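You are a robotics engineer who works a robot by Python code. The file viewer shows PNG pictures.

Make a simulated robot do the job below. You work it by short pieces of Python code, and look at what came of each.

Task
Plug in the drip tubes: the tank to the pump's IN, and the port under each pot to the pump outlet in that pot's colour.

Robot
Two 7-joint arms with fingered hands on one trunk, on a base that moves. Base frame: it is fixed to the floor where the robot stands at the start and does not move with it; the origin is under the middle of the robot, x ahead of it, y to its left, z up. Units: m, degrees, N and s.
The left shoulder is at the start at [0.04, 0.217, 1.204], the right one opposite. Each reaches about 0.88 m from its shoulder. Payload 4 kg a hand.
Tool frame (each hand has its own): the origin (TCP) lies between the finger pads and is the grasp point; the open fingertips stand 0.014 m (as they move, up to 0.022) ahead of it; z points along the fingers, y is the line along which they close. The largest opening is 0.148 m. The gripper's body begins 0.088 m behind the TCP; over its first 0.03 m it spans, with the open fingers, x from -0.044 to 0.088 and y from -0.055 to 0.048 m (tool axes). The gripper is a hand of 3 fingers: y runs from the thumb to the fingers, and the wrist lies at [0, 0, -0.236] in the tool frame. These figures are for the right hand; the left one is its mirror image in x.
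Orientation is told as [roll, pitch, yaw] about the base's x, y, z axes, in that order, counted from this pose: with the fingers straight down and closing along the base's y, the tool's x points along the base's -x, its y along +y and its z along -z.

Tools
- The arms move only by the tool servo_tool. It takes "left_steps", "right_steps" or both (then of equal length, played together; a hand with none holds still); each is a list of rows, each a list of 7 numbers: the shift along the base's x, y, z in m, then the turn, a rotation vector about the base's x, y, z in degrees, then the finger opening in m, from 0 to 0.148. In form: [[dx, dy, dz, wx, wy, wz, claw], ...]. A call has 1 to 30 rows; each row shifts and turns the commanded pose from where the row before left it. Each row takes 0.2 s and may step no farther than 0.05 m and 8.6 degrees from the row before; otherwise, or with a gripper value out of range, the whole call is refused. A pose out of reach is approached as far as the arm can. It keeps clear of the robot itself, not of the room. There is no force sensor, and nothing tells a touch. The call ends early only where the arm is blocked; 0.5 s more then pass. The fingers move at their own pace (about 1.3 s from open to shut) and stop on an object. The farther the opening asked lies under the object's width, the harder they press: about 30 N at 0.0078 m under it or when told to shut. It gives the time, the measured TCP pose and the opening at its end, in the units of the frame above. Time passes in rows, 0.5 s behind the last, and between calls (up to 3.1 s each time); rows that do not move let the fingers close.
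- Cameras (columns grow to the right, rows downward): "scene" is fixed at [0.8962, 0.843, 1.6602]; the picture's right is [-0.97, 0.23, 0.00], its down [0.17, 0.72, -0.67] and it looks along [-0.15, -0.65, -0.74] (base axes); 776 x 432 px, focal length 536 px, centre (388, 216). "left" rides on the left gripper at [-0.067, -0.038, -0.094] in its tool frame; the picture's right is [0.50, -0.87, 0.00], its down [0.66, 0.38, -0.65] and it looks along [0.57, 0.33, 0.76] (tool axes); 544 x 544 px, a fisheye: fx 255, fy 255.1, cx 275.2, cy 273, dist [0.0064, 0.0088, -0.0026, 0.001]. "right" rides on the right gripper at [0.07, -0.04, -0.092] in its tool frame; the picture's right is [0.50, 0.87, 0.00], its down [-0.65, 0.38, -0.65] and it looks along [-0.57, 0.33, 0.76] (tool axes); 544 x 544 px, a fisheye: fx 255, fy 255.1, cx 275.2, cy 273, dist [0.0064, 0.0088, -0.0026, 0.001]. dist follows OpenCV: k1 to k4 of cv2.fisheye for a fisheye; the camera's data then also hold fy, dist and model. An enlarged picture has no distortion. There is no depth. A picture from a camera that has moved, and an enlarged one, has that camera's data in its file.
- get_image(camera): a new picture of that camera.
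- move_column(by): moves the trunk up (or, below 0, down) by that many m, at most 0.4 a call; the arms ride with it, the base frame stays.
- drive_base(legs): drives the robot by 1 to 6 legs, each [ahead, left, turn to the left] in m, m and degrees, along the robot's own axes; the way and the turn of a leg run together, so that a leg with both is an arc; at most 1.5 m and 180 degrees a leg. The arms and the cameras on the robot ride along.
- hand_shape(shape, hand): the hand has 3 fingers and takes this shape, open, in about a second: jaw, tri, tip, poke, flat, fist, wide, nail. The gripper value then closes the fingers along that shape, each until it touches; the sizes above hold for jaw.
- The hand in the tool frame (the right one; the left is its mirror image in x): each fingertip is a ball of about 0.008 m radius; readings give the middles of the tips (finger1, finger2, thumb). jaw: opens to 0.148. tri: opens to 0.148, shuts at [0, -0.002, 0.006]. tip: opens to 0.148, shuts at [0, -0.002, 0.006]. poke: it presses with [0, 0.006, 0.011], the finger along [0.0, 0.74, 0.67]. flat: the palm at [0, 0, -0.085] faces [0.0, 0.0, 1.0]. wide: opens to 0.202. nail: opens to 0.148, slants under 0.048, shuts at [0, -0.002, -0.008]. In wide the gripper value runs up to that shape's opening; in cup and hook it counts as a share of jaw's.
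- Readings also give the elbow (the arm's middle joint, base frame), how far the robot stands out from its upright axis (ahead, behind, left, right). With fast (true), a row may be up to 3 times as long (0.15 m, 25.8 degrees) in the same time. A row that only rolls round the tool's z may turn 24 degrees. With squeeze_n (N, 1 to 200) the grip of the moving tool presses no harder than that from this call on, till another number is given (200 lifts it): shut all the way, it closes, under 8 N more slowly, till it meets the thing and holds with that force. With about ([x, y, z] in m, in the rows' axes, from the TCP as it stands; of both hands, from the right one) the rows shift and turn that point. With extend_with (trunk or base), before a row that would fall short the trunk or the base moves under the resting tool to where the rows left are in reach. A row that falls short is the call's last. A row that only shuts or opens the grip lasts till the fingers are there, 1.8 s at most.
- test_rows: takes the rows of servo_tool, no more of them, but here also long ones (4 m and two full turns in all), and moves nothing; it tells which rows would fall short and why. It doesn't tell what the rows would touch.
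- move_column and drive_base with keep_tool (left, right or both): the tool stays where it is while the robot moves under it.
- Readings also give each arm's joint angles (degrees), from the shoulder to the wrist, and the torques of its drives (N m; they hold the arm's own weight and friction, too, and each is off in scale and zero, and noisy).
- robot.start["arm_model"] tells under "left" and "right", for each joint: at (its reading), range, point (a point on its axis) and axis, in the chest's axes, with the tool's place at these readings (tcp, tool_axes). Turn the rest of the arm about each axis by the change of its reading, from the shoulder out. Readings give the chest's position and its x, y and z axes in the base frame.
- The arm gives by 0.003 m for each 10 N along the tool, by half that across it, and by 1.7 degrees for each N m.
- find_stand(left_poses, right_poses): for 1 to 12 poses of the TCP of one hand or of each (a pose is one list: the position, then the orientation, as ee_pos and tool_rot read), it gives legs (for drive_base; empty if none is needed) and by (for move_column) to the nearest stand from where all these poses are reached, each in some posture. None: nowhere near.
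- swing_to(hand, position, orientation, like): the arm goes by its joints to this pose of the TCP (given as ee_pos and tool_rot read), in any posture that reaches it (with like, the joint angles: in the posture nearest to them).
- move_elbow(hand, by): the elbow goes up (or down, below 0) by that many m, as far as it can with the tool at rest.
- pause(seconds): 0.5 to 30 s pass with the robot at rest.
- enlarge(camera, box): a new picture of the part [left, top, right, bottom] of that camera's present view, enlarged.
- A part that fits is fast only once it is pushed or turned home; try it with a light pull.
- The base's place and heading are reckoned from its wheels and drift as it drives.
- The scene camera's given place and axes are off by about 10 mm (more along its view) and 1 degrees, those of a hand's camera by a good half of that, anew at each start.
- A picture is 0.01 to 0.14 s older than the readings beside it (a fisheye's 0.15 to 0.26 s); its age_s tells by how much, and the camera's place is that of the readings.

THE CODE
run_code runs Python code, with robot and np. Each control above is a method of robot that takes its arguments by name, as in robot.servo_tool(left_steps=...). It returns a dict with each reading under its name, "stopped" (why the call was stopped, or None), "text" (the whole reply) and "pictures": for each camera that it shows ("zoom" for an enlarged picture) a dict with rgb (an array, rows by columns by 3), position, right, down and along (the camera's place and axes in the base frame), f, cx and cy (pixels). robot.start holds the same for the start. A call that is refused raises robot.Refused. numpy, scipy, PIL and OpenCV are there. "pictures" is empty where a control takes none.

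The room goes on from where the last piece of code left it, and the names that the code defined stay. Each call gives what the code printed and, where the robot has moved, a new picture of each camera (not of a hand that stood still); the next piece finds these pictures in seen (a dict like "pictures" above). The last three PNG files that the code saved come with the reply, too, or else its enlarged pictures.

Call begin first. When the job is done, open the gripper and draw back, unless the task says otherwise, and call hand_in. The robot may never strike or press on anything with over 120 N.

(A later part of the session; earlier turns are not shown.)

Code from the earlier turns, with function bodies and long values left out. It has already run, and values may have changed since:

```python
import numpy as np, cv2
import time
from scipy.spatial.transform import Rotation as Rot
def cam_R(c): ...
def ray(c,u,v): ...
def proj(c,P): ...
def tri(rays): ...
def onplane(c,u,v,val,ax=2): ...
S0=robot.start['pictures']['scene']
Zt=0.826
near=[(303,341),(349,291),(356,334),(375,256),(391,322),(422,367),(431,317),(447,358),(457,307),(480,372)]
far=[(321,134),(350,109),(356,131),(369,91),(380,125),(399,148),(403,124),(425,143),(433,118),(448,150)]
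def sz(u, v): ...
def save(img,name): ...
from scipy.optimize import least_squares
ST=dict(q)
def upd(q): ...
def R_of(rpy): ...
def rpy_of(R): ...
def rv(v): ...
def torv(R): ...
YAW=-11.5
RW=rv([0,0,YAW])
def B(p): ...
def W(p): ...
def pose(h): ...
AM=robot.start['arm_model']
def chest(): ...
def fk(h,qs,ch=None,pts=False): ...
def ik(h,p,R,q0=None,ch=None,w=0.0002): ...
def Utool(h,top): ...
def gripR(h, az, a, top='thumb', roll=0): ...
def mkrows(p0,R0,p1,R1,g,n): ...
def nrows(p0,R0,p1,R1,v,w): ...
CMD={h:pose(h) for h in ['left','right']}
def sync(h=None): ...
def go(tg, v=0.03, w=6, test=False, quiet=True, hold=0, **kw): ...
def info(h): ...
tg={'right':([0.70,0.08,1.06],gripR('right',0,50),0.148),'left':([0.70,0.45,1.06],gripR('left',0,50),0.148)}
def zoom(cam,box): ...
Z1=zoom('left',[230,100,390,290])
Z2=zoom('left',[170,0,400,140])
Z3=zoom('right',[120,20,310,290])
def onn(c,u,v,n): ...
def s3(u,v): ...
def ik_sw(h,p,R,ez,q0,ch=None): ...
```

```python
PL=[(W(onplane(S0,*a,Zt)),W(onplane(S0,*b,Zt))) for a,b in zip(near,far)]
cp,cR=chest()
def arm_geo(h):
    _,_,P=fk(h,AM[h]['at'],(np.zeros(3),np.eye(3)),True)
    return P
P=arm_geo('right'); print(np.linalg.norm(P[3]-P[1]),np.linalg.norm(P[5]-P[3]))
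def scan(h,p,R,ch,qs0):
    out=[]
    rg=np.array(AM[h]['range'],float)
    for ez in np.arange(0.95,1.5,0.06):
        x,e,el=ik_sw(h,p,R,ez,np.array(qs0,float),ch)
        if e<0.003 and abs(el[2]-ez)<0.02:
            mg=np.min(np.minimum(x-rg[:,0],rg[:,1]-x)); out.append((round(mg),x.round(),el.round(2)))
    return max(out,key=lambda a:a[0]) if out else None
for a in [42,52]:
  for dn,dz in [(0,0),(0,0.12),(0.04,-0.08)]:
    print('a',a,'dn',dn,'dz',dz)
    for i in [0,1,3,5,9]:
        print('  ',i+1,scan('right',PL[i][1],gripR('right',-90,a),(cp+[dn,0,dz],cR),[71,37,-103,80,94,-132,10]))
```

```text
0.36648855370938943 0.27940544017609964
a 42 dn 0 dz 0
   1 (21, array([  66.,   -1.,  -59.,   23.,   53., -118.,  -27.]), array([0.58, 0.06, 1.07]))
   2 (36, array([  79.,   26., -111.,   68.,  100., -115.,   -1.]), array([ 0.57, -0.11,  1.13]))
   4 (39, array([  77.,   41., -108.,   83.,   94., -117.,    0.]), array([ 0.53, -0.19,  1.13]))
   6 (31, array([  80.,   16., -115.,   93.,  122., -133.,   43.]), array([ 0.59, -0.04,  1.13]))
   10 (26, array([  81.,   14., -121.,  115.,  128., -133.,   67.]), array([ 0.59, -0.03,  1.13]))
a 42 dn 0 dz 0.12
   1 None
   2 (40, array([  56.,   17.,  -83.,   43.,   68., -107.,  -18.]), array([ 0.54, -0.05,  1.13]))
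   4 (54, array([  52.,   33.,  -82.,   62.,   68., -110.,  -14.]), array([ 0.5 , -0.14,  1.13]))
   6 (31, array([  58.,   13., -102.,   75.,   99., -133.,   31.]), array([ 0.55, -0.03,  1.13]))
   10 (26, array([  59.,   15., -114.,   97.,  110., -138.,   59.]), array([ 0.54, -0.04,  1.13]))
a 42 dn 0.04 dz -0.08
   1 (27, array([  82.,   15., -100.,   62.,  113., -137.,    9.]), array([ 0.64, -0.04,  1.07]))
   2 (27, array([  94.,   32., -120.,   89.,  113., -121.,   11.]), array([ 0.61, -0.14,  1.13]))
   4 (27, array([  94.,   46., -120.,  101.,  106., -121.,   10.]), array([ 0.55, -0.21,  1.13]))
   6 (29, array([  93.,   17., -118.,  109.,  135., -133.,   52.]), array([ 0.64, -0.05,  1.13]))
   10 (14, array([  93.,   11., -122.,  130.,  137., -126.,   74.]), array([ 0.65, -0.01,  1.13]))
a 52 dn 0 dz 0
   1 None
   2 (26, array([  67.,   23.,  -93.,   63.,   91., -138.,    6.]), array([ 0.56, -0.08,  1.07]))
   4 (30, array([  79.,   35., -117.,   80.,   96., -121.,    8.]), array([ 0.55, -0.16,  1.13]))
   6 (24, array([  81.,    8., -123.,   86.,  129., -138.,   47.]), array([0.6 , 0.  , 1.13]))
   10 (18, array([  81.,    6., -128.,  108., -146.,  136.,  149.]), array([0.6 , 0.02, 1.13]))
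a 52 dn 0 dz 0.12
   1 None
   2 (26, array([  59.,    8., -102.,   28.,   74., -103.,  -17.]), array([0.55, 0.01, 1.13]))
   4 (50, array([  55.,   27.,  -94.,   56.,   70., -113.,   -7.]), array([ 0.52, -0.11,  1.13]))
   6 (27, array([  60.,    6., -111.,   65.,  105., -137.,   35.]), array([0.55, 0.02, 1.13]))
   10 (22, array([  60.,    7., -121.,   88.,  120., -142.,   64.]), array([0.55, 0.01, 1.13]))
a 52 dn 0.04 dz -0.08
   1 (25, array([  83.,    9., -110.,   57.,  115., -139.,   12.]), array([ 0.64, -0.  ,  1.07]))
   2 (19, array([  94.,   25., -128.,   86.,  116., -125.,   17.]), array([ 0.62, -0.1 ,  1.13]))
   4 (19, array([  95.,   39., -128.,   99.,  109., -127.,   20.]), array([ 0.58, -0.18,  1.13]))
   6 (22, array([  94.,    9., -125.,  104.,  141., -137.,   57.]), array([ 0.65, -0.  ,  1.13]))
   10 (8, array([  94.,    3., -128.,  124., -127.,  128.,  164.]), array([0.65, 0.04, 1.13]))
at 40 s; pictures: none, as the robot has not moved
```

```python
q=upd(robot.drive_base(legs=[[0.04,0,0]])); print(q['stopped'],ST['robot x, y, heading']); sync()
def swing(h,p,R,like):
    q=upd(robot.swing_to(hand=h,position=list(map(float,B(p))),orientation=list(map(float,rpy_of(RW@R))),like=list(map(float,like))))
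    CMD[h]=(np.array(p,float),R)
    if q['stopped']: print('STOPPED',q['stopped']); sync(h)
    info(h)
for h,p in [('right',[0.78,0.0,1.04]),('left',[0.78,0.5,1.04])]:
    R=gripR(h,0,50)
    x,e,el=ik_sw(h,np.array(p),R,1.17,np.array([80,37,-103,110,30,-80,-30.]));print(h,x.round(),e,el)
    swing(h,p,R,x)
```

```text
None [0.2851, 0.1933, -11.1]
right [ 79.  57. -80. 133.  68. -99. -73.] 1.6066836104151523e-07 [ 0.5008 -0.2605  1.17  ]
right [0.7802 0.0004 1.0402] q [80.7, 57.6, -80.5, 134.3, 69.4, -99.2, -72.0] elbow [ 0.499 -0.265  1.172] gap 0.1471
left [ 79.  58. -80. 133.  68. -97. -75.] 1.2945442610971573e-07 [0.4938 0.7577 1.17  ]
left [0.7792 0.4994 1.04  ] q [80.1, 58.6, -80.1, 134.1, 68.6, -97.7, -73.5] elbow [0.494 0.758 1.176] gap 0.1479
at 55 s; pictures: scene, right, left
```

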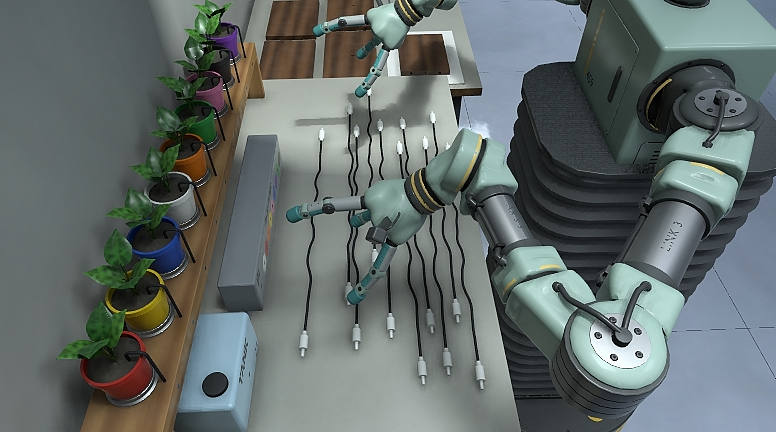

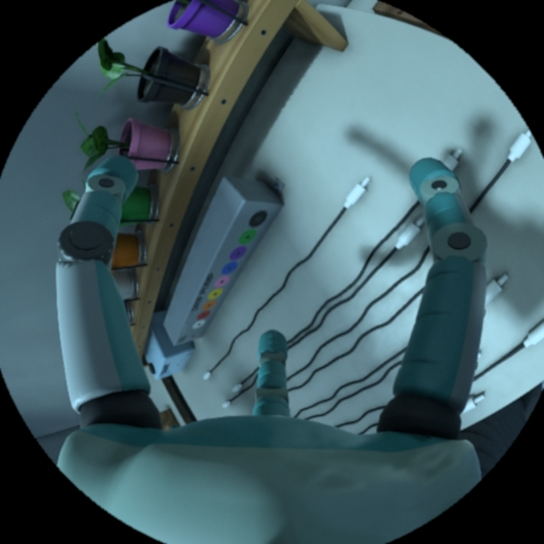

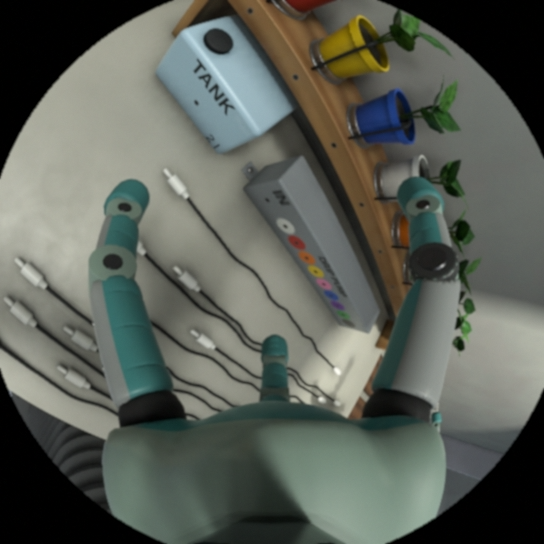

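```python
from scipy import ndimage as ndi
PORT={}
for i,c in enumerate(['black','green','purple','blue','pink','yellow','orange','red','white']): PORT['p_'+c]=np.array([0.93,0.101+0.036*i,0.855])
PORT['p_IN']=np.array([0.93,0.44,0.855]); PORT['tank']=np.array([0.93,0.606,0.843])
for i,c in enumerate(['purple','black','pink','green','orange','white','blue','yellow','red']): PORT['s_'+c]=np.array([1.005,-0.13+0.1*i,0.95])
DEL={k:np.zeros(6) for k in ['left','right','scene']}
def cal(c,name,d=None):
    # calibrated camera in WORK frame
    d=DEL[name] if d is None else d
    R=cam_R(c); U,_,V=np.linalg.svd(R); R=RW.T@U@V
    p=W(c['position'])+R@d[:3]; R2=R@Rot.from_rotvec(d[3:]).as_matrix()
    o=dict(c); o.update(position=p,right=R2[:,0],down=R2[:,1],along=R2[:,2],name=name,raw=(W(c['position']),R)); return o
def shot(name): return cal(robot.get_image(camera=name)['pictures'][name],name)
def zoomat(c,P,size):
    # enlarged picture round the 3D point P, covering about 'size' m
    name=c['name']; uv=proj(c,P); dist=np.linalg.norm(P-c['position'])
    H,Wd=c['rgb'].shape[:2]
    hs=max(14,size/2/dist*c['f']); hx=hs*(Wd/H)
    box=[max(0,uv[0]-hx),max(0,uv[1]-hs),min(Wd,uv[0]+hx),min(H,uv[1]+hs)]
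    return cal(zoom(name,box),name)
def ortho(c,O,ex,ey,w,h,res):
    xs=(np.arange(int(round(w/res)))+0.5)*res-w/2; ys=(np.arange(int(round(h/res)))+0.5)*res-h/2
    X,Y=np.meshgrid(xs,ys); Pts=np.asarray(O)+X.reshape(-1,1)*np.asarray(ex)+Y.reshape(-1,1)*np.asarray(ey)
    uv=proj(c,Pts).astype(np.float32)-PXO
    return cv2.remap(c['rgb'],uv[:,0].reshape(X.shape),uv[:,1].reshape(X.shape),cv2.INTER_LINEAR),xs,ys
PXO=np.float32(0.5)
def visible(c,P,maxang=55):
    d=P-c['position']; d/=np.linalg.norm(d); uv=proj(c,P); H,Wd=c['rgb'].shape[:2]
    return d@c['along']>np.cos(np.radians(maxang)) and 15<uv[0]<Wd-15 and 15<uv[1]<H-15
def find_hole(z,P,win=0.014,res=0.0002,rad=0.0033):
    w=2*win+0.02
    im,xs,ys=ortho(z,P,[0,-1,0],[0,0,-1],w,w,res)
    g=im.astype(np.float32)
    k=int(0.008/res); yy,xx=np.mgrid[-k:k+1,-k:k+1]; rr=np.hypot(xx,yy)*res
    kin=(rr<rad*0.9).astype(np.float32); kout=((rr>rad+0.0016)&(rr<rad+0.004)).astype(np.float32)
    kin/=kin.sum();kout/=kout.sum()
    mi=cv2.filter2D(g,-1,kin);mo=cv2.filter2D(g,-1,kout)
    vi=np.maximum(cv2.filter2D(g*g,-1,kin)-mi**2,0).sum(2);vo=np.maximum(cv2.filter2D(g*g,-1,kout)-mo**2,0).sum(2)
    sc=np.linalg.norm(mi-mo,axis=2)/np.sqrt(vi+vo+60)
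    m=(np.abs(xs)[None,:]<win)&(np.abs(ys)[:,None]<win); sc=sc*m
    j,i=np.unravel_index(np.argmax(sc),sc.shape); s0=sc[j,i]
    # refine by radial gradient symmetry
    gx=cv2.Sobel(cv2.GaussianBlur(g,(0,0),1.2),-1,1,0);gy=cv2.Sobel(cv2.GaussianBlur(g,(0,0),1.2),-1,0,1)
    cx,cy=float(i),float(j); Y,X=np.mgrid[:g.shape[0],:g.shape[1]]
    for it in range(4):
        rr=np.hypot(X-cx,Y-cy)*res; mm=(rr>0.002)&(rr<0.0058)
        a=gx[mm].ravel();b=gy[mm].ravel();x=np.repeat(X[mm],3);y=np.repeat(Y[mm],3)
        A=np.c_[b,-a];rhs=b*x-a*y
        sol=np.linalg.lstsq(A,rhs,rcond=None)[0]
        if np.hypot(sol[0]-i,sol[1]-j)*res>0.0025: s0=0;break
        cx,cy=sol
    Q=P+np.array([0,-(xs[0]+cx*res),-(ys[0]+cy*res)])
    vis=im.copy(); cv2.circle(vis,(int(round(cx*16)),int(round(cy*16))),int(0.0065/res*16),(0,255,0) if s0>2 else (255,0,0),1,cv2.LINE_AA,4)
    return Q,float(s0),vis
def tile(ims,ncol,sz):
    ims=[cv2.resize(i,(sz,sz),interpolation=cv2.INTER_AREA) for i in ims]
    while len(ims)%ncol: ims.append(np.zeros_like(ims[0]))
    return np.vstack([np.hstack(ims[i:i+ncol]) for i in range(0,len(ims),ncol)])
def lab(im,t,s=0.6):
    im=np.ascontiguousarray(im); cv2.putText(im,t,(3,int(24*s)),0,s,(255,255,0),1,cv2.LINE_AA); return im
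OBS=[]
def survey(name,win=0.014,maxd=0.5,keys=None,store=True):
    c=shot(name); ims=[]; out={}
    for k,P in PORT.items():
        if keys and k not in keys: continue
        d=P-c['position']; D=np.linalg.norm(d)
        if not visible(c,P) or D>maxd or d[0]/D<0.35: continue
        z=zoomat(c,P,0.055); Q,s,vis=find_hole(z,P,win)
        ims.append(lab(vis,'%s %.1f'%(k,s),0.8)); out[k]=(Q,s)
        if s>2 and store:
            dc=cam_R(z).T@(Q-z['position']); OBS.append(dict(cam=name,raw=z['raw'],key=k,d=dc/np.linalg.norm(dc),dist=D,t=ST['t'],s=s))
    return ims,out
t0=time.time()
a,o1=survey('left');b,o2=survey('right');print(time.time()-t0)
save(tile(a+b,7,130),'a.png')
```

```text
35.002429246902466
at 55 s; pictures: a.png
```

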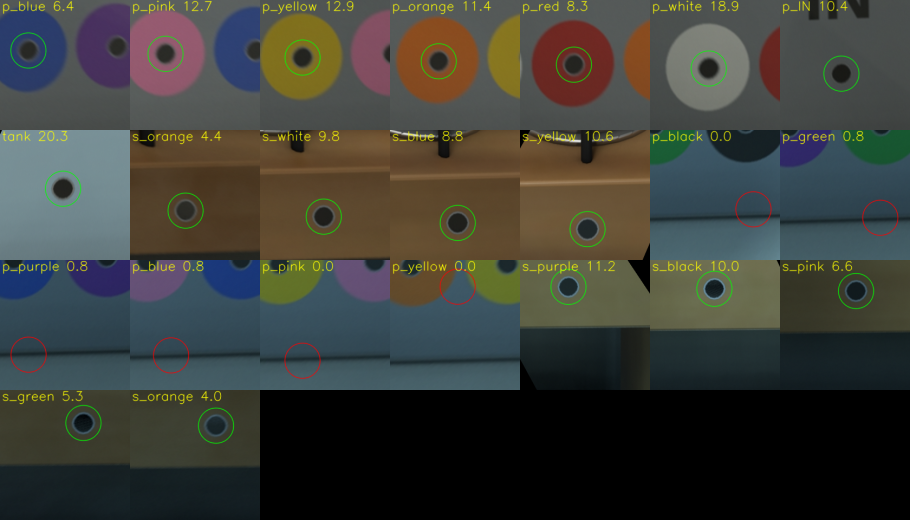

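```python
PORT0={k:v.copy() for k,v in PORT.items()}
def BA(verbose=True,sig=0.0012):
    keys=list(PORT); cams=['left','right','scene']
    ob=OBS
    Pc=np.array([o['raw'][0] for o in ob]);Rc=np.array([o['raw'][1] for o in ob]);D=np.array([o['d'] for o in ob])
    ki=np.array([keys.index(o['key']) for o in ob]);ci=np.array([cams.index(o['cam']) for o in ob])
    P0=np.array([PORT0[k] for k in keys])
    def res(x):
        dl=x[:18].reshape(3,6);P=x[18:].reshape(-1,3)
        Rd=Rot.from_rotvec(dl[:,3:]).as_matrix()
        p=Pc+np.einsum('nij,nj->ni',Rc,dl[ci,:3]); d=np.einsum('nij,nj->ni',Rc@Rd[ci],D)
        v=P[ki]-p; L=np.linalg.norm(v,axis=1,keepdims=True)
        return np.cross(v,d),L
    def f(x):
        e,L=res(x); dl=x[:18].reshape(3,6);P=x[18:].reshape(-1,3)
        return np.r_[(e/np.hypot(0.0003,sig*L)).ravel(),(dl[:,:3]/0.008).ravel(),(dl[:,3:]/0.015).ravel(),((P-P0)/0.012).ravel()]
    x0=np.r_[np.concatenate([DEL[c] for c in cams]),np.array([PORT[k] for k in keys]).ravel()]
    s=least_squares(f,x0,loss='soft_l1',f_scale=2.0)
    for i,c in enumerate(cams): DEL[c]=s.x[6*i:6*i+6]
    for i,k in enumerate(keys): PORT[k]=s.x[18+3*i:21+3*i]
    e,L=res(s.x); en=np.linalg.norm(e,axis=1)
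    for o,a in zip(ob,en): o['err']=a
    if verbose:
        sd=np.sqrt(np.diag(np.linalg.inv(s.jac.T@s.jac)))
        print('n',len(ob),'rms mm',np.sqrt((en**2).mean())*1000,'max',en.max()*1000)
        for i,c in enumerate(cams): print(c,(DEL[c][:3]*1000).round(2),np.degrees(DEL[c][3:]).round(2),'sd',(sd[6*i:6*i+3]*1000).round(1),np.degrees(sd[6*i+3:6*i+6]).round(2))
BA()
b,o2=survey('right',win=0.016); BA()
go({'right':([0.78,0.12,0.96],gripR('right',-15,60),None),'left':([0.78,0.42,0.96],gripR('left',15,60),None)},quiet=False)
a,o1=survey('left',win=0.01,maxd=0.4);c_,o2=survey('right',win=0.01,maxd=0.4);BA()
save(tile(b+a+c_,10,100),'a.png')
```

```text
n 17 rms mm 0.010870573635979455 max 0.024237970906377145
left [ 1.96  1.64 -4.1 ] [-0.12  0.12  0.15] sd [5.2 5.4 6.5] [0.7  0.68 0.77]
right [6.21 2.31 1.52] [-0.19  0.45  0.06] sd [5.8 6.1 6.8] [0.75 0.7  0.78]
scene [-0.  0. -0.] [ 0. -0.  0.] sd [8. 8. 8.] [0.86 0.86 0.86]
n 27 rms mm 0.018109289463427786 max 0.04334398787887801
left [ 1.75  1.84 -4.89] [-0.16  0.07  0.21] sd [5.1 5.4 5.2] [0.69 0.65 0.69]
right [6.19 3.19 1.55] [-0.26  0.45  0.09] sd [5.5 5.5 5.3] [0.7  0.67 0.7 ]
scene [-0.  0. -0.] [-0.  0.  0.] sd [8. 8. 8.] [0.86 0.86 0.86]
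right at [0.7813 0.1204 0.9596] err mm [ 1.3  0.4 -0.4] deg [ 0.  -0.2  0.3] gap 0.1471 stopped: None
left at [0.7791 0.4205 0.9601] err mm [-0.9  0.5  0.1] deg [-0.1 -0.1  0.1] gap 0.1479 stopped: None
n 49 rms mm 0.4351283565932659 max 1.1210704647318794
left [-11.04  -3.72  -7.47] [-0.28  2.07  0.41] sd [3.4 3.3 3.5] [0.46 0.27 0.45]
right [ 0.28  7.33 -1.11] [ 0.26  0.28 -0.78] sd [2.9 3.2 3.9] [0.39 0.22 0.45]
scene [-0.  0. -0.] [ 0.  0. -0.] sd [8. 8. 8.] [0.86 0.86 0.86]
at 56 s; pictures: scene, right, left, a.png
```

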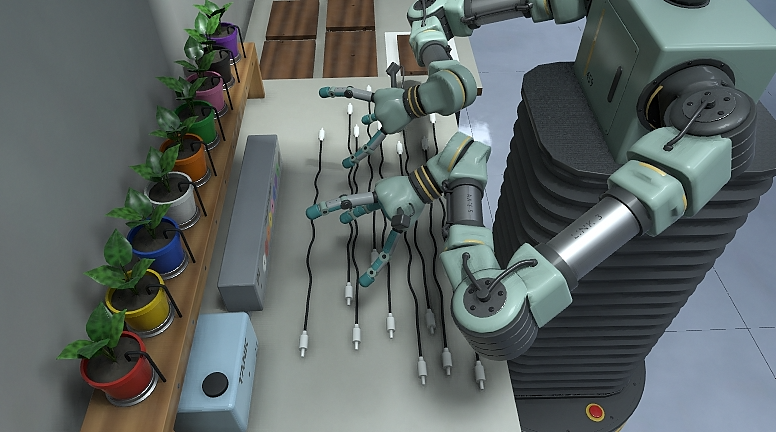

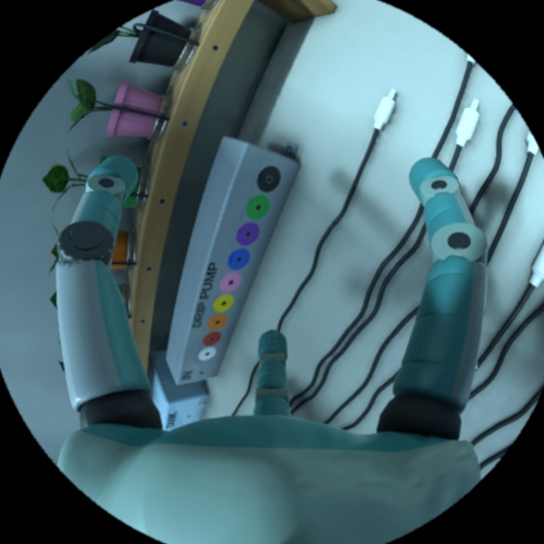

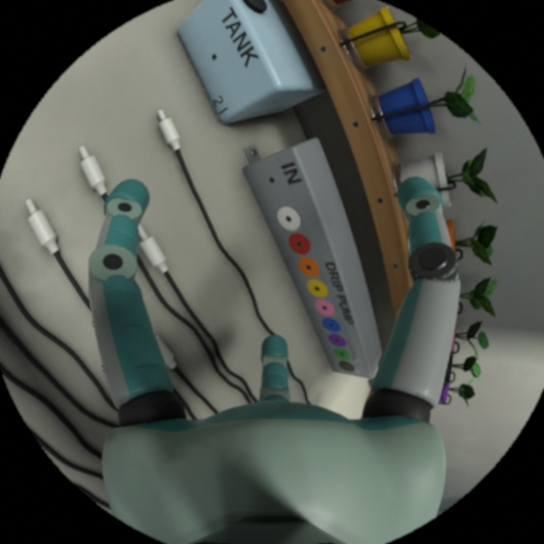

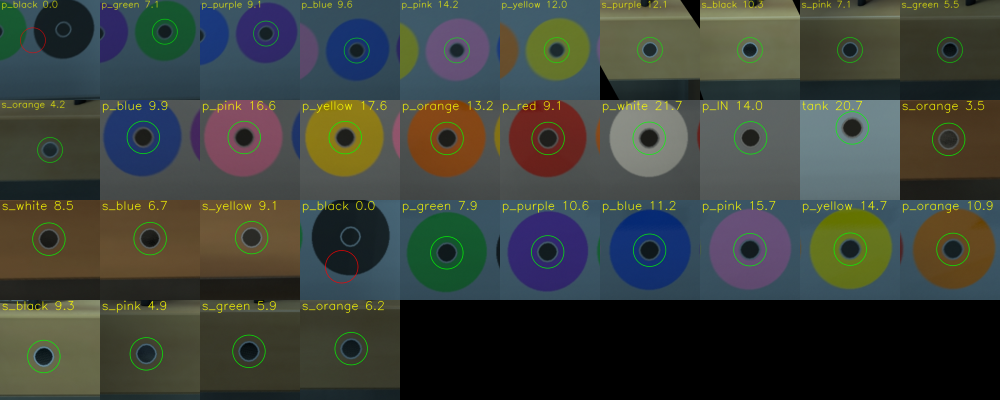

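```python
_fh=find_hole
def find_hole2(z,P,win,key):
    if key=='p_black':
        res=0.0004; im,xs,ys=ortho(z,P,[0,-1,0],[0,0,-1],0.075,0.075,res); g=im.astype(np.float32).mean(2)
        k=int(0.02/res); yy,xx=np.mgrid[-k:k+1,-k:k+1]; rr=np.hypot(xx,yy)*res
        kin=((rr<0.016)&(rr>0.012)).astype(np.float32); ko=((rr>0.0172)&(rr<0.0192)).astype(np.float32)
        sc=cv2.filter2D(g,-1,ko/ko.sum()-kin/kin.sum())*((np.abs(xs)[None,:]<win)&(np.abs(ys)[:,None]<win))
        j,i=np.unravel_index(np.argmax(sc),sc.shape); P2=P+np.array([0,-xs[i],-ys[j]])
        Q,s,vis=_fh(z,P2,0.0004); return Q,(3.0 if s>0 else 0),vis
    return _fh(z,P,win)
def survey(name,win=0.008,maxd=0.4,keys=None,store=True,raw=False,cmp=False):
    c=shot(name); ims=[]; out={}; vid=(name,ST['t'])
    for k,P in PORT.items():
        if keys and k not in keys: continue
        d=P-c['position']; D=np.linalg.norm(d)
        if not visible(c,P) or D>maxd or d[0]/D<0.35: continue
        if raw or cmp:
            Q0,s0,vis=find_hole2(c,P,win,k)
            if s0<1.2 and k!='p_black': continue
        z=c if raw else zoomat(c,P,0.075 if k=='p_black' else 0.05); Q,s,vis=find_hole2(z,P,win,k)
        if cmp and s>2: print(k,(proj(c,Q0)-proj(c,Q)).round(2),end=' ')
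        ims.append(lab(vis,'%s %.1f'%(k,s),0.8)); out[k]=(Q,s)
        if s>2 and store:
            dc=cam_R(z).T@(Q-z['position']); OBS.append(dict(cam=name,raw=z['raw'],key=k,d=dc/np.linalg.norm(dc),dist=D,t=ST['t'],s=s))
    return ims,out
from scipy.sparse import lil_matrix
def BA(verbose=True,sig=0.0004,sp=0.0004,sr=0.0015):
    keys=list(PORT); cams=['left','right','scene']; ob=OBS
    views=sorted({(o['cam'],o['t']) for o in ob}); nv=len(views); nk=len(keys)
    Pc=np.array([o['raw'][0] for o in ob]);Rc=np.array([o['raw'][1] for o in ob]);D=np.array([o['d'] for o in ob])
    ki=np.array([keys.index(o['key']) for o in ob]);ci=np.array([cams.index(o['cam']) for o in ob]);vi=np.array([views.index((o['cam'],o['t'])) for o in ob])
    P0=np.array([PORT0[k] for k in keys]); vs=np.array([1e-3 if v[0]=='scene' else 1 for v in views])[:,None]
    def un(x): return x[:18].reshape(3,6),x[18:18+3*nk].reshape(-1,3),x[18+3*nk:].reshape(-1,6)*vs
    def res(x):
        dl,P,V=un(x)
        p=Pc+np.einsum('nij,nj->ni',Rc,dl[ci,:3])+V[vi,:3]
        d=np.einsum('nij,nj->ni',Rot.from_rotvec(V[:,3:]).as_matrix()[vi]@Rc@Rot.from_rotvec(dl[:,3:]).as_matrix()[ci],D)
        v=P[ki]-p; return np.cross(v,d),np.linalg.norm(v,axis=1,keepdims=True)
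    def f(x):
        e,L=res(x); dl,P,V=un(x); V=V/vs
        e=e/np.hypot(0.00008,sig*L); m=np.linalg.norm(e,axis=1,keepdims=True); e=e/(1+(m/3)**2)**0.25
        return np.r_[e.ravel(),(dl[:,:3]/0.006).ravel(),(dl[:,3:]/0.012).ravel(),((P-P0)/0.02).ravel(),(V[:,:3]/sp).ravel(),(V[:,3:]/sr).ravel()]
    x0=np.r_[np.concatenate([DEL[c] for c in cams]),np.array([PORT[k] for k in keys]).ravel(),np.zeros(6*nv)]
    s=least_squares(f,x0,method='lm',max_nfev=20*len(x0))
    dl,P,V=un(s.x)
    for i,c in enumerate(cams): DEL[c]=dl[i].copy()
    for i,k in enumerate(keys): PORT[k]=P[i].copy()
    e,L=res(s.x); en=np.linalg.norm(e,axis=1)
    for o,a in zip(ob,en): o['err']=a
    BA.V=dict(zip(views,V))
    if verbose:
        sd=np.sqrt(np.diag(np.linalg.inv(s.jac.T@s.jac)))
        print('n',len(ob),'rms mm %.2f max %.2f'%(np.sqrt((en**2).mean())*1000,en.max()*1000),'view rms',(V[:,:3].std()*1000).round(2),np.degrees(V[:,3:].std()).round(3))
        for i,c in enumerate(cams): print(c,(DEL[c][:3]*1000).round(2),np.degrees(DEL[c][3:]).round(2),'sd',(sd[6*i:6*i+3]*1000).round(1),np.degrees(sd[6*i+3:6*i+6]).round(2))
def rollz(R,a): return R@rv([0,0,a])
ims=[]
for (pr,azr,ar,rr),(pl,azl,al,rl) in [(([0.82,0.06,0.98],0,55,-55),([0.82,0.50,0.98],0,55,55)),(([0.82,0.12,1.0],0,50,-110),([0.82,0.44,1.0],0,50,110))]:
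    ok=go({'right':(pr,rollz(gripR('right',azr,ar),rr),0.12),'left':(pl,rollz(gripR('left',azl,al),rl),0.12)})
    info('right');info('left')
    if not ok: break
    for h in ['left','right']:
        a,o=survey(h,win=0.011,cmp=True); ims+=a; print()
    BA()
save(tile(ims,12,80),'a.png')
```

```text
right [0.82   0.0607 0.9809] q [91.3, 43.6, -110.3, 126.1, 48.7, -90.6, -108.1] elbow [ 0.564 -0.201  1.202] gap 0.1165
left [0.8197 0.4998 0.9794] q [90.8, 54.6, -110.1, 126.0, 42.8, -79.4, -118.5] elbow [0.516 0.743 1.2  ] gap 0.1185
p_pink [-0.03 -0.08] p_white [-0.22 -0.07] p_IN [-0.18 -0.09] s_orange [0.19 0.04] s_white [-0.02  0.12] s_blue [-0.    0.05] s_yellow [0.06 0.22] 
p_green [-0.11 -0.06] p_purple [-0.03  0.  ] s_black [-0.12  0.06] s_pink [-0.16  0.13] s_green [0.2  0.22] s_orange [0.38 0.18] 
n 62 rms mm 0.09 max 0.26 view rms 0.5 0.174
left [  0.92   1.77 -15.69] [ 0.77 -0.04  0.27] sd [0.9 1.4 1.7] [0.15 0.14 0.16]
right [ 2.96 11.58  1.01] [ 0.18 -0.07 -0.09] sd [1.1 1.3 1.8] [0.15 0.17 0.17]
scene [-0.  0. -0.] [ 0.  0. -0.] sd [6. 6. 6.] [0.69 0.69 0.69]
right [0.82   0.1212 1.0003] q [105.7, 29.6, -121.3, 122.9, 61.1, -86.8, -153.8] elbow [ 0.604 -0.126  1.278] gap 0.1165
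left [0.8195 0.4413 0.9988] q [105.6, 41.3, -121.9, 125.3, 55.5, -80.8, -162.8] elbow [0.564 0.685 1.268] gap 0.1185
p_pink [-0.02  0.16] p_yellow [-0.08  0.1 ] p_orange [-0.12  0.07] p_red [-0.11  0.02] p_white [-0.07 -0.04] p_IN [-0.08 -0.12] tank [-0.12 -0.09] s_white [-0.    0.15] s_blue [-0.17  0.  ] 
p_green [-0.1   0.02] p_purple [-0.05  0.12] p_blue [0.   0.22] p_pink [0.13 0.27] p_yellow [0.17 0.28] s_pink [ 0.04 -0.26] s_green [0.05 0.2 ] 
n 78 rms mm 0.09 max 0.29 view rms 0.51 0.166
left [  0.75   2.02 -15.36] [0.87 0.06 0.06] sd [0.7 1.1 1.4] [0.08 0.12 0.12]
right [ 0.82 11.17  1.03] [ 0.33  0.08 -0.38] sd [0.9 1.1 1.4] [0.1  0.14 0.13]
scene [-0.  0. -0.] [0. 0. 0.] sd [6. 6. 6.] [0.69 0.69 0.69]
at 63 s; pictures: scene, right, left, a.png
```

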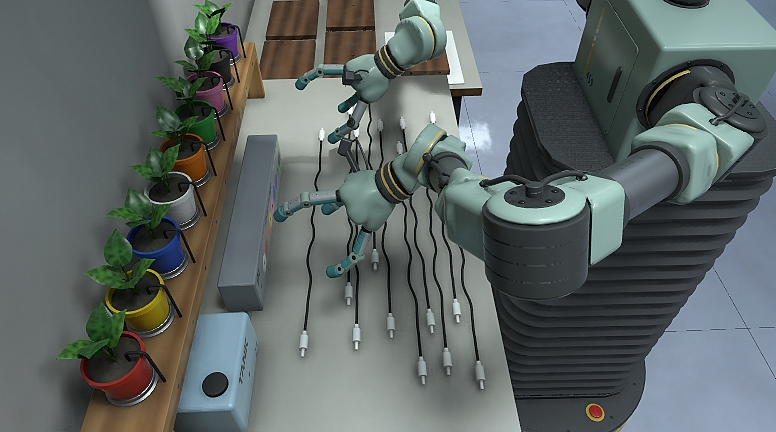

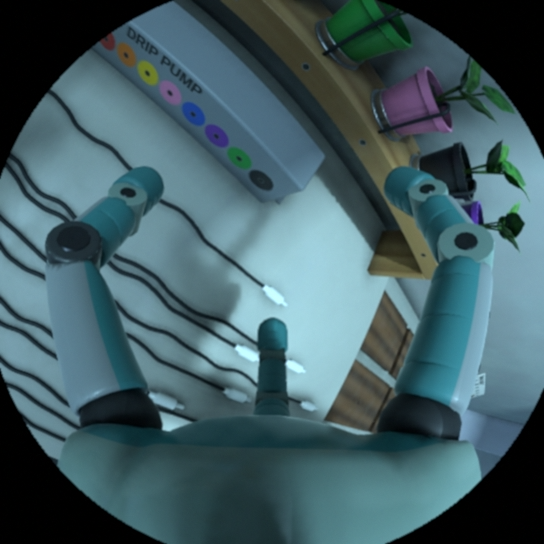

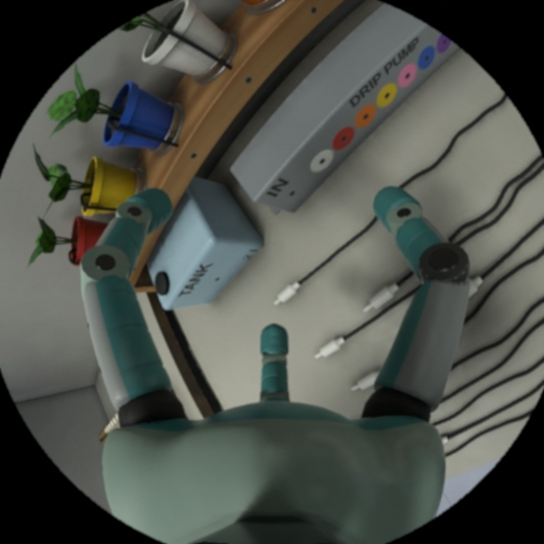

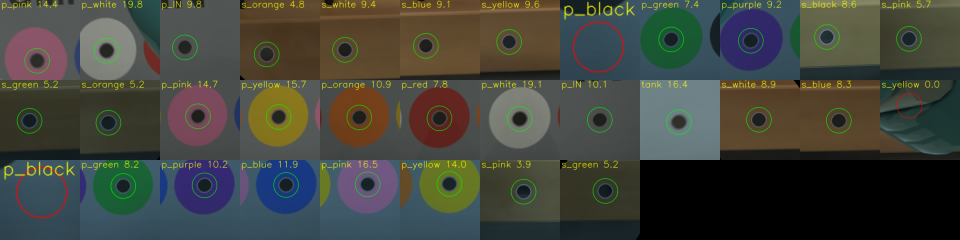

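```python
PORT['p_black']=2*PORT['p_green']-PORT['p_purple']; PORT['s_red']=2*PORT['s_yellow']-PORT['s_blue']
PORT0={k:v.copy() for k,v in PORT.items()}
ims=[]
a,o=survey('right',win=0.006,keys=['p_black']); ims+=a
for (pr,azr,ar,rr),(pl,azl,al,rl) in [(([0.85,-0.08,1.0],0,60,-60),([0.85,0.62,1.0],0,60,60)),(([0.88,-0.10,0.97],-10,65,0),([0.85,0.66,0.97],10,62,0)),(([0.86,0.07,0.92],-10,60,20),([0.85,0.52,0.93],10,58,-20)),(([0.86,0.16,0.92],0,60,0),([0.85,0.42,0.92],0,60,0))]:
    ok=go({'right':(pr,rollz(gripR('right',azr,ar),rr),0.09),'left':(pl,rollz(gripR('left',azl,al),rl),0.09)})
    info('right');info('left')
    if not ok: break
    for h in ['left','right']:
        a,o=survey(h,win=0.006,maxd=0.32); ims+=a
BA()
for k,v in PORT.items(): print(k,v,sum(o['key']==k for o in OBS))
save(tile(ims,14,70),'a.png')
```

```text
right [ 0.8501 -0.0792  0.9995] q [93.5, 63.2, -112.2, 118.8, 33.1, -62.0, -133.3] elbow [ 0.47  -0.283  1.204] gap 0.09
left [0.8503 0.6186 1.0006] q [93.1, 68.7, -110.9, 115.4, 32.5, -52.6, -141.7] elbow [0.44  0.793 1.203] gap 0.0899
right [ 0.879  -0.0987  0.9704] q [72.0, 58.6, -92.4, 111.6, 26.1, -73.2, -67.6] elbow [ 0.486 -0.265  1.141] gap 0.09
left [0.8496 0.6594 0.9709] q [73.6, 68.8, -93.6, 112.6, 27.4, -61.8, -75.2] elbow [0.43  0.792 1.162] gap 0.0899
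right [0.8608 0.069  0.92  ] q [61.4, 35.4, -84.2, 111.6, 36.5, -103.2, -38.8] elbow [ 0.559 -0.158  1.065] gap 0.09
left [0.8503 0.5202 0.9304] q [65.0, 50.2, -86.5, 116.1, 36.0, -89.4, -44.7] elbow [0.516 0.724 1.103] gap 0.0899
right [0.8607 0.1598 0.9197] q [67.7, 27.4, -92.8, 109.3, 36.3, -98.3, -58.5] elbow [ 0.593 -0.111  1.081] gap 0.09
left [0.8505 0.4198 0.9202] q [69.0, 40.7, -95.3, 115.7, 31.7, -88.6, -61.7] elbow [0.558 0.68  1.097] gap 0.0899
n 114 rms mm 0.10 max 0.34 view rms 0.5 0.137
left [  0.02   1.72 -15.68] [0.86 0.22 0.25] sd [0.6 0.9 1.1] [0.07 0.1  0.09]
right [ 1.84 11.95 -0.2 ] [ 0.28 -0.05 -0.34] sd [0.6 0.9 1.1] [0.08 0.11 0.09]
scene [-0.  0. -0.] [ 0. -0.  0.] sd [6. 6. 6.] [0.69 0.69 0.69]
p_black [0.939  0.1089 0.8603] 3
p_green [0.9379 0.1449 0.8603] 6
p_purple [0.937  0.1809 0.8604] 5
p_blue [0.9362 0.217  0.8604] 6
p_pink [0.9353 0.253  0.8604] 8
p_yellow [0.9344 0.2891 0.8604] 8
p_orange [0.9334 0.3251 0.8604] 6
p_red [0.9327 0.361  0.8603] 4
p_white [0.9318 0.397  0.8603] 5
p_IN [0.9305 0.4491 0.8603] 6
tank [0.9263 0.6169 0.8601] 6
s_purple [ 1.0139 -0.1213  0.9556] 4
s_black [ 1.0121 -0.0215  0.9553] 7
s_pink [1.0096 0.0786 0.9554] 7
s_green [1.0069 0.1785 0.9556] 7
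s_orange [1.0045 0.2788 0.9555] 7
s_white [1.0021 0.3789 0.9554] 5
s_blue [0.9997 0.4788 0.9554] 6
s_yellow [0.9974 0.5788 0.9552] 6
s_red [0.995  0.6788 0.9548] 2
at 72 s; pictures: scene, right, left, a.png
```

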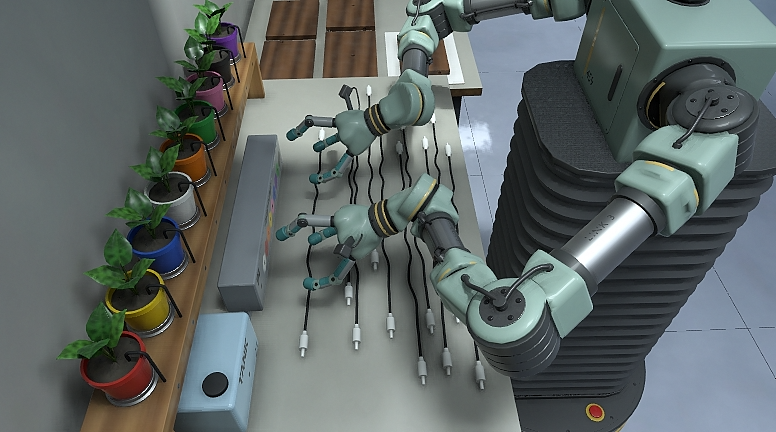

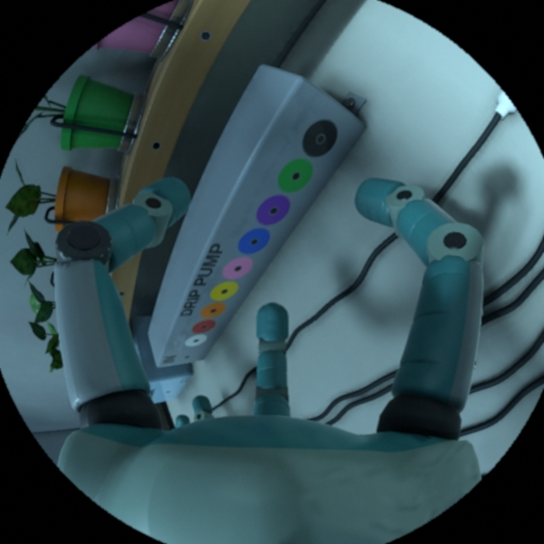

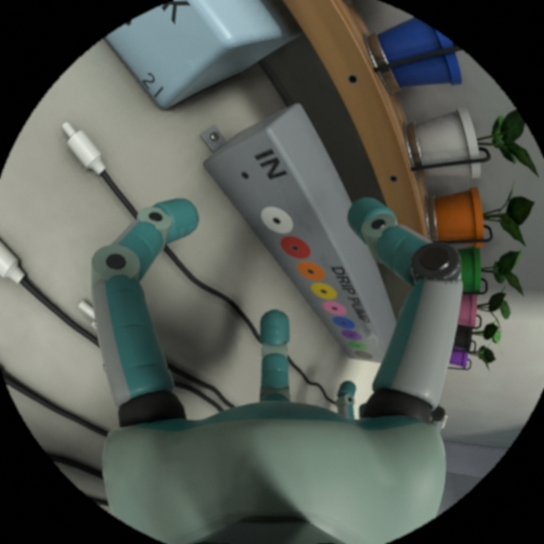

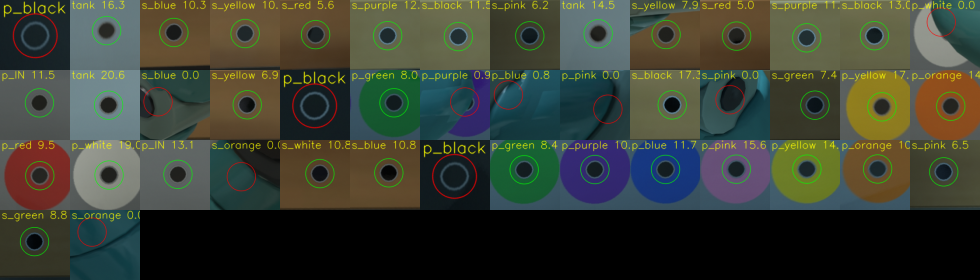

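```python
sp_=np.array([PORT[k] for k in PORT if k.startswith('s_')]); pp_=np.array([PORT[k] for k in PORT if k.startswith('p_')])
a1=np.degrees(np.arctan(-np.polyfit(sp_[:,1],sp_[:,0],1)[0]));a2=np.degrees(np.arctan(-np.polyfit(pp_[:,1],pp_[:,0],1)[0]));print(a1,a2)
def reframe(da):
    global YAW,RW
    T=rv([0,0,-da]); YAW+=da; RW=rv([0,0,YAW])
    for D_ in (PORT,PORT0):
        for k in D_: D_[k]=T@D_[k]
    for o in OBS: o['raw']=(T@o['raw'][0],T@o['raw'][1])
    for h in CMD: CMD[h]=(T@CMD[h][0],T@CMD[h][1])
reframe((a1+a2)/2)
for k,v in PORT.items(): print(k,v)
cl=shot('left'); Pg=onplane(cl,85,148,0.8325); print(Pg)
zl=zoomat(cl,Pg,0.08)
go({'right':([0.80,-0.12,1.0],gripR('right',0,50),0.12),'left':([0.74,0.62,1.0],gripR('left',0,45),0.12)})
cl2=shot('left'); zl2=zoomat(cl2,Pg,0.08)
cs=shot('scene'); zs=zoomat(cs,Pg,0.08)
save(np.hstack([zl['rgb'],zl2['rgb']]),'a.png')
ims=[]
for k in ['tank','p_IN','p_white','p_red','p_orange','p_yellow','p_pink','s_red','s_yellow','s_blue','s_white','s_orange','s_green','s_pink','s_black']:
    z=zoomat(cs,PORT[k],0.09); im=z['rgb'].copy(); u=proj(z,PORT[k]); cv2.circle(im,tuple(u.astype(int)),3,(255,0,0),-1); ims.append(lab(cv2.resize(im[:,172:604],(180,180)),k))
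save(tile(ims,5,180),'b.png')
```

```text
1.3769422588762277 1.410713378622299
p_black [0.9413 0.086  0.8603]
p_green [0.9411 0.122  0.8603]
p_purple [0.9411 0.1581 0.8604]
p_blue [0.9412 0.1942 0.8604]
p_pink [0.9412 0.2302 0.8604]
p_yellow [0.9411 0.2663 0.8604]
p_orange [0.941  0.3023 0.8604]
p_red [0.9412 0.3382 0.8603]
p_white [0.9411 0.3742 0.8603]
p_IN [0.9411 0.4263 0.8603]
tank [0.941  0.5942 0.8601]
s_purple [ 1.0106 -0.1459  0.9556]
s_black [ 1.0113 -0.0461  0.9553]
s_pink [1.0112 0.054  0.9554]
s_green [1.0109 0.154  0.9556]
s_orange [1.011  0.2543 0.9555]
s_white [1.011  0.3544 0.9554]
s_blue [1.0111 0.4543 0.9554]
s_yellow [1.0112 0.5544 0.9552]
s_red [1.0112 0.6544 0.9548]
[0.8634 0.5243 0.8325]
at 75 s; pictures: scene, right, left, a.png, b.png
```

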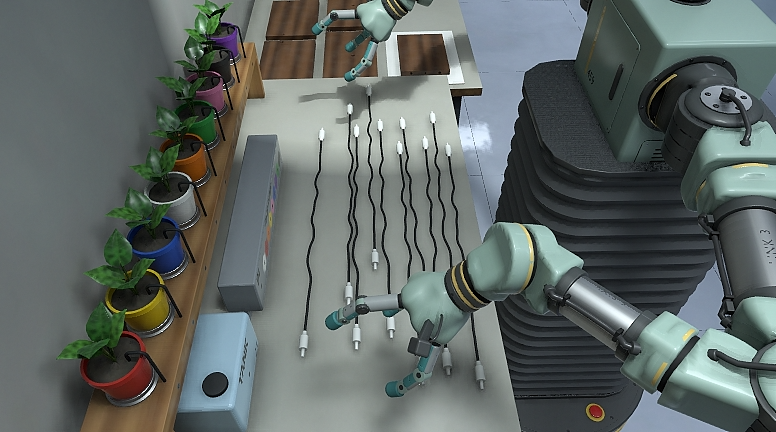

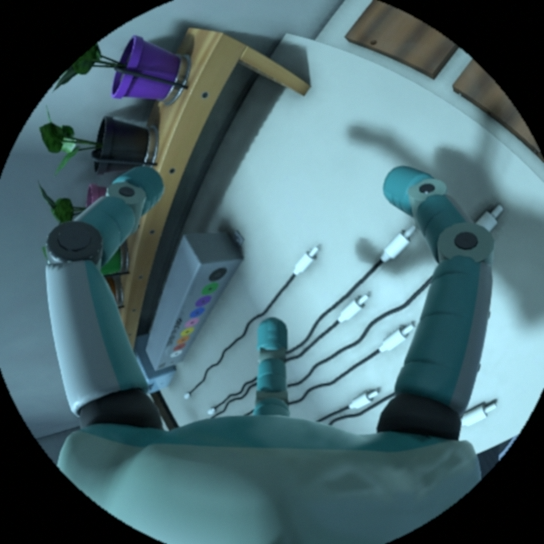

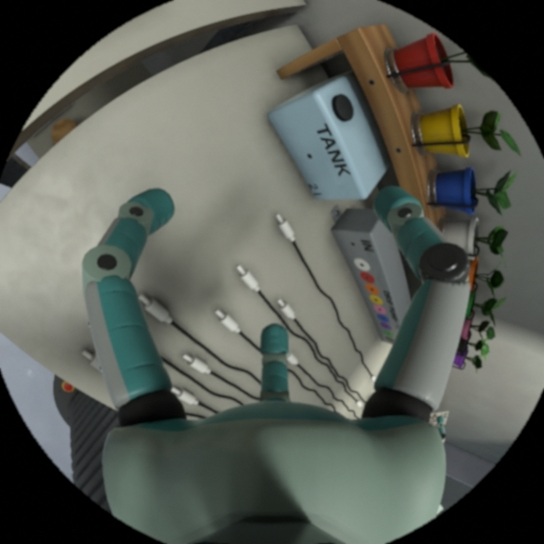

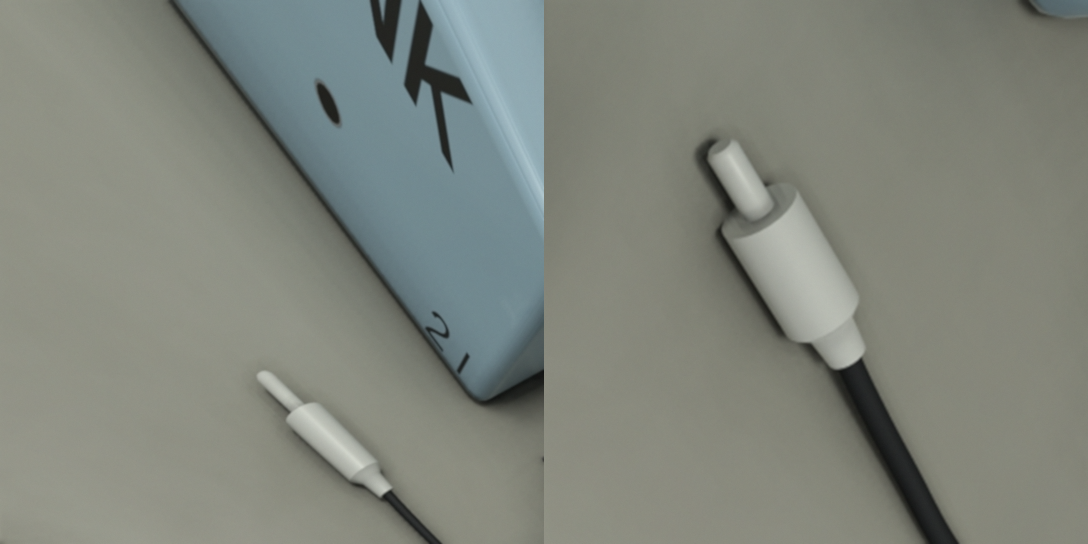

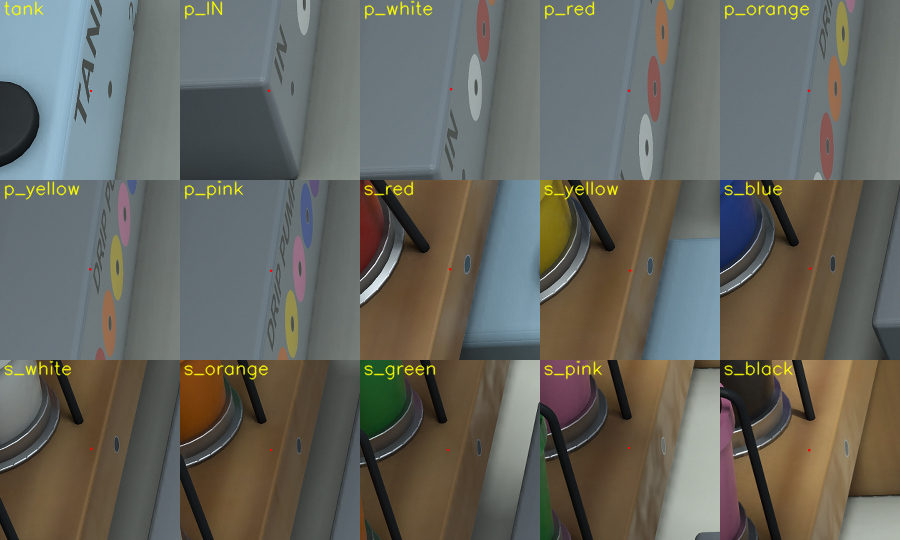

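```python
man={'tank':(110,89),'p_IN':(112,89),'p_white':(116,88),'p_red':(115,89),'p_orange':(116,88),'p_yellow':(117,88),'p_pink':(119,88),'s_red':(107,85),'s_yellow':(110,86),'s_blue':(113,84),'s_white':(116,85),'s_orange':(119,85),'s_green':(119,88),'s_pink':(123,86),'s_black':(126,88)}
SOB=[]
for k,(u,v) in man.items():
    z=zoomat(cs,PORT[k],0.09); U,V=172+(u+0.5)*2.4,(v+0.5)*2.4
    o,d=ray(z,U,V); SOB.append((PORT[k].copy(),cam_R(z).T@d))
def fit_scene():
    p0,R0=cs['raw']
    def f(x):
        p=p0+R0@x[:3];R=R0@Rot.from_rotvec(x[3:]).as_matrix()
        return np.r_[np.concatenate([np.cross(P-p,R@d) for P,d in SOB])/0.0005,x[:3]/0.012,x[3:]/0.017]
    s=least_squares(f,np.zeros(6)); DEL['scene']=s.x; print('scene',s.x[:3]*1000,np.degrees(s.x[3:]),'rms mm',np.sqrt((s.fun[:-6]**2).mean()*3)*0.5)
fit_scene()
def recal(c):
    o=dict(c); p,R=c['raw']; d=DEL[c['name']]; R2=R@Rot.from_rotvec(d[3:]).as_matrix()
    o.update(position=p+R@d[:3],right=R2[:,0],down=R2[:,1],along=R2[:,2]); return o
DIM=dict(Lp=0.016,rp=0.003,Lb=0.025,rb=0.0075,Le=0.036,re=0.0033)
def unit(v): v=np.asarray(v,float); return v/np.linalg.norm(v)
def plug_pts(c,O,d,D=None,sel=None):
    # silhouette sample points (3D), their tangents; O = centre of the shoulder face, d = toward the tip
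    D=D or DIM; v=c['position']-O; h=v@d; vp=v-h*d; rho=np.linalg.norm(vp); e1=vp/rho; e2=np.cross(d,e1)
    P=[];T=[];I=[];K=[]
    for nm,s0,s1,r,n in [('body',-D['Lb']+0.001,-0.001,D['rb'],14),('pin',0.002,D['Lp']-0.0015,D['rp'],10)]:
        a=np.arccos(min(1,r/rho))
        for sg in (1,-1):
            for s in np.linspace(s0,s1,n):
                P.append(O+s*d+r*(np.cos(a)*e1+sg*np.sin(a)*e2));T.append(d);I.append(O+s*d);K.append(nm)
    for nm,s,r,sg,n,am in [('shoulder',0,D['rb'],1,14,75),('tip',D['Lp'],D['rp']-0.0006,1,6,55),('end',-D['Le'],D['re'],-1,6,60)]:
        facing=(h-s)*sg>0
        for a in np.radians(np.linspace(-am,am,n)):
            e=(np.cos(a)*e1+np.sin(a)*e2)*(-1 if (facing and nm=='tip') else 1); t=np.cross(d,e)
            P.append(O+s*d+r*e);T.append(t);I.append(O+(s-sg*0.003)*d+r*e*(0.3 if facing and nm=='tip' else 1));K.append(nm)
    return np.array(P),np.array(T),np.array(I),np.array(K)
def samp(img,uv):
    uv=uv.astype(np.float32)-PXO
    return cv2.remap(img,uv[...,0],uv[...,1],cv2.INTER_LINEAR,borderMode=cv2.BORDER_REPLICATE)
WB={'left':np.array([1,1,1.]),'right':np.array([0.72,0.95,1.05]),'scene':np.array([1,1,1.])}
def edges(c,O,d,rng,D=None):
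    D=D or DIM
    P,T,I,K=plug_pts(c,O,d,D); uv=proj(c,P); t=proj(c,P+T*1e-4)-uv; t/=np.linalg.norm(t,axis=1,keepdims=True)
    n=np.c_[-t[:,1],t[:,0]]; n*=np.sign(((uv-proj(c,I))*n).sum(1))[:,None]
    ppm=np.linalg.norm(proj(c,O+0.001*c['right'])-proj(c,O))/0.001
    if 'f32' not in c: c['f32']=cv2.GaussianBlur(c['rgb'].astype(np.float32),(0,0),1.0)
    m=int(rng*ppm*2)+2; pad=max(3,int(0.0008*ppm*2)); ks=np.arange(-m-pad,m+pad+1)*0.5
    pr=sum(samp(c['f32'],uv[:,None,:]+ks[None,:,None]*n[:,None,:]+o*t[:,None,:]) for o in (-1.5,0,1.5))/3/WB[c['name']]
    g=np.zeros(pr.shape[:2]); df=pr[:,4:]-pr[:,:-4]; g[:,2:-2]=np.linalg.norm(df,axis=2)
    ins=np.roll(pr,pad,axis=1); sat=(ins.max(2)-ins.min(2))/(ins.max(2)+1)
    sc=np.sqrt(g)*(sat<0.27)*(ins.mean(2)>55)*np.exp(-0.5*(ks/(0.5*m*0.9))**2)[None,:]
    sc[:,:pad]=0;sc[:,-pad:]=0
    j=sc.argmax(1); ii=np.arange(len(j)); jj=np.clip(j,1,g.shape[1]-2)
    a,b,cc=g[ii,jj-1],g[ii,jj],g[ii,jj+1]; den=a-2*b+cc; off=np.where(den<-1e-6,0.5*(a-cc)/np.minimum(den,-1e-6),0).clip(-1,1)
    H,Wd=c['rgb'].shape[:2]
    ok=(sc[ii,j]>0)&(b>7)&(b>=a-0.3)&(b>=cc-0.3)&(uv[:,0]>2)&(uv[:,0]<Wd-2)&(uv[:,1]>2)&(uv[:,1]<H-2)
    # pin samples hidden behind the body
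    v=c['position']-O; h=v@d; rho=np.linalg.norm(v-h*d)
    if h<0: ok&=~((K=='pin')&((P-O)@d<D['rb']*0.92*(-h+0.01)/(rho-D['rb'])+0.0005))
    return uv+(ks[jj]+off*0.5)[:,None]*n,n,ok,ppm,K
def fit_plug(cams,O,d,zfix=None,rngs=(0.003,0.002,0.001,0.0006,0.0005),dims=None,prior=None,flat=False):
    O=np.array(O,float);d=unit(d);D=dict(DIM)
    for rng in rngs:
        E=[edges(c,O,d,rng,D) for c in cams]
        e1=unit(np.cross([0,0,1.],d));e2=np.cross(d,e1)
        def un(x):
            D2=dict(D)
            for i,k in enumerate(dims or []): D2[k]=D[k]+x[5+i]
            return O+x[:3],unit(d+(x[3]*e1+x[4]*e2)*30),D2
        def f(x):
            O2,d2,D2=un(x); r=[]
            for c,(m,n,ok,ppm,K) in zip(cams,E):
                e=((proj(c,plug_pts(c,O2,d2,D2)[0])-m)*n).sum(1)/ppm/max(rng/5,0.00012)
                r.append((np.sign(e)*np.sqrt(np.log1p(e*e)))[ok]*c.get('w',1))
            r.append(x*100)
            if zfix is not None: r.append([(O2[2]-0.0125*d2[2]-zfix)/0.00005])
            if flat: r.append([d2[2]/0.003])
            if prior: r.append(prior(O2,d2))
            return np.concatenate(r)
        s=least_squares(f,np.zeros(5+len(dims or [])),x_scale=0.001,diff_step=None,max_nfev=25)
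        O,d,D=un(s.x)
    q=[]
    for c in cams:
        m,n,ok,ppm,K=edges(c,O,d,0.0006,D); e=((proj(c,plug_pts(c,O,d,D)[0])-m)*n).sum(1)/ppm
        good=ok&(np.abs(e)<0.0003); q.append({str(k):int((good&(K==k)).sum()) for k in ['body','pin','shoulder','tip','end']})
    return O,d,D,q
def draw_plug(c,O,d,D=None,extra=(),crop=None):
    im=c['rgb'].copy(); P=plug_pts(c,O,d,D)[0]
    m,n,ok,ppm,K=edges(c,O,d,0.0006,D)
    for u,k in zip(proj(c,P),ok): cv2.circle(im,tuple(((u-0.5)*16).astype(int)),20,(255,0,0) if k else (0,0,255),-1,cv2.LINE_AA,4)
    for X in extra: cv2.drawMarker(im,tuple((proj(c,X)).astype(int)),(0,255,0),cv2.MARKER_CROSS,12,1)
    if crop:
        u=proj(c,O-0.008*d); r=crop*ppm/2; M=np.float32([[200/r,0,200-u[0]*200/r],[0,200/r,200-u[1]*200/r]]); im=cv2.warpAffine(im,M,(400,400),flags=cv2.INTER_LINEAR)
    return im
zs=recal(zs)
tip,e=tri([ray(zl,261,375),ray(zl2,721,146)[0:2] if False else ray(zl2,721-544,146)]); end,e2=tri([ray(zl,386,493),ray(zl2,849-544,359)]); print(tip,e,end,e2,np.linalg.norm(tip-end))
d=unit(tip-end); O=tip-0.016*d
O,d,D,qq=fit_plug([zl,zl2],O,d,dims=['Lp','rp','rb','Le']); print(O,d,D,qq)
save(np.hstack([draw_plug(c,O,d,D,crop=0.07) for c in (zl,zl2,zs)]),'a.png')
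```

```text
scene [-2.1828  4.057   4.8496] [ 0.2653 -0.6448 -0.3782] rms mm 0.289524617704415
[0.865  0.5519 0.8264] [0.0003, 0.0003] [0.8641 0.5033 0.8266] [0.0002, 0.0002] 0.04861352772819271
[0.8652 0.5378 0.826 ] [0.01   0.9999 0.0072] {'Lp': np.float64(0.0139433789830268), 'rp': np.float64(0.0029249848307260763), 'Lb': 0.025, 'rb': np.float64(0.007415861555048769), 'Le': np.float64(0.036848883344041856), 're': 0.0033} [{'body': 12, 'pin': 7, 'shoulder': 10, 'tip': 5, 'end': 1}, {'body': 24, 'pin': 17, 'shoulder': 12, 'tip': 4, 'end': 0}]
at 75 s; pictures: a.png
```

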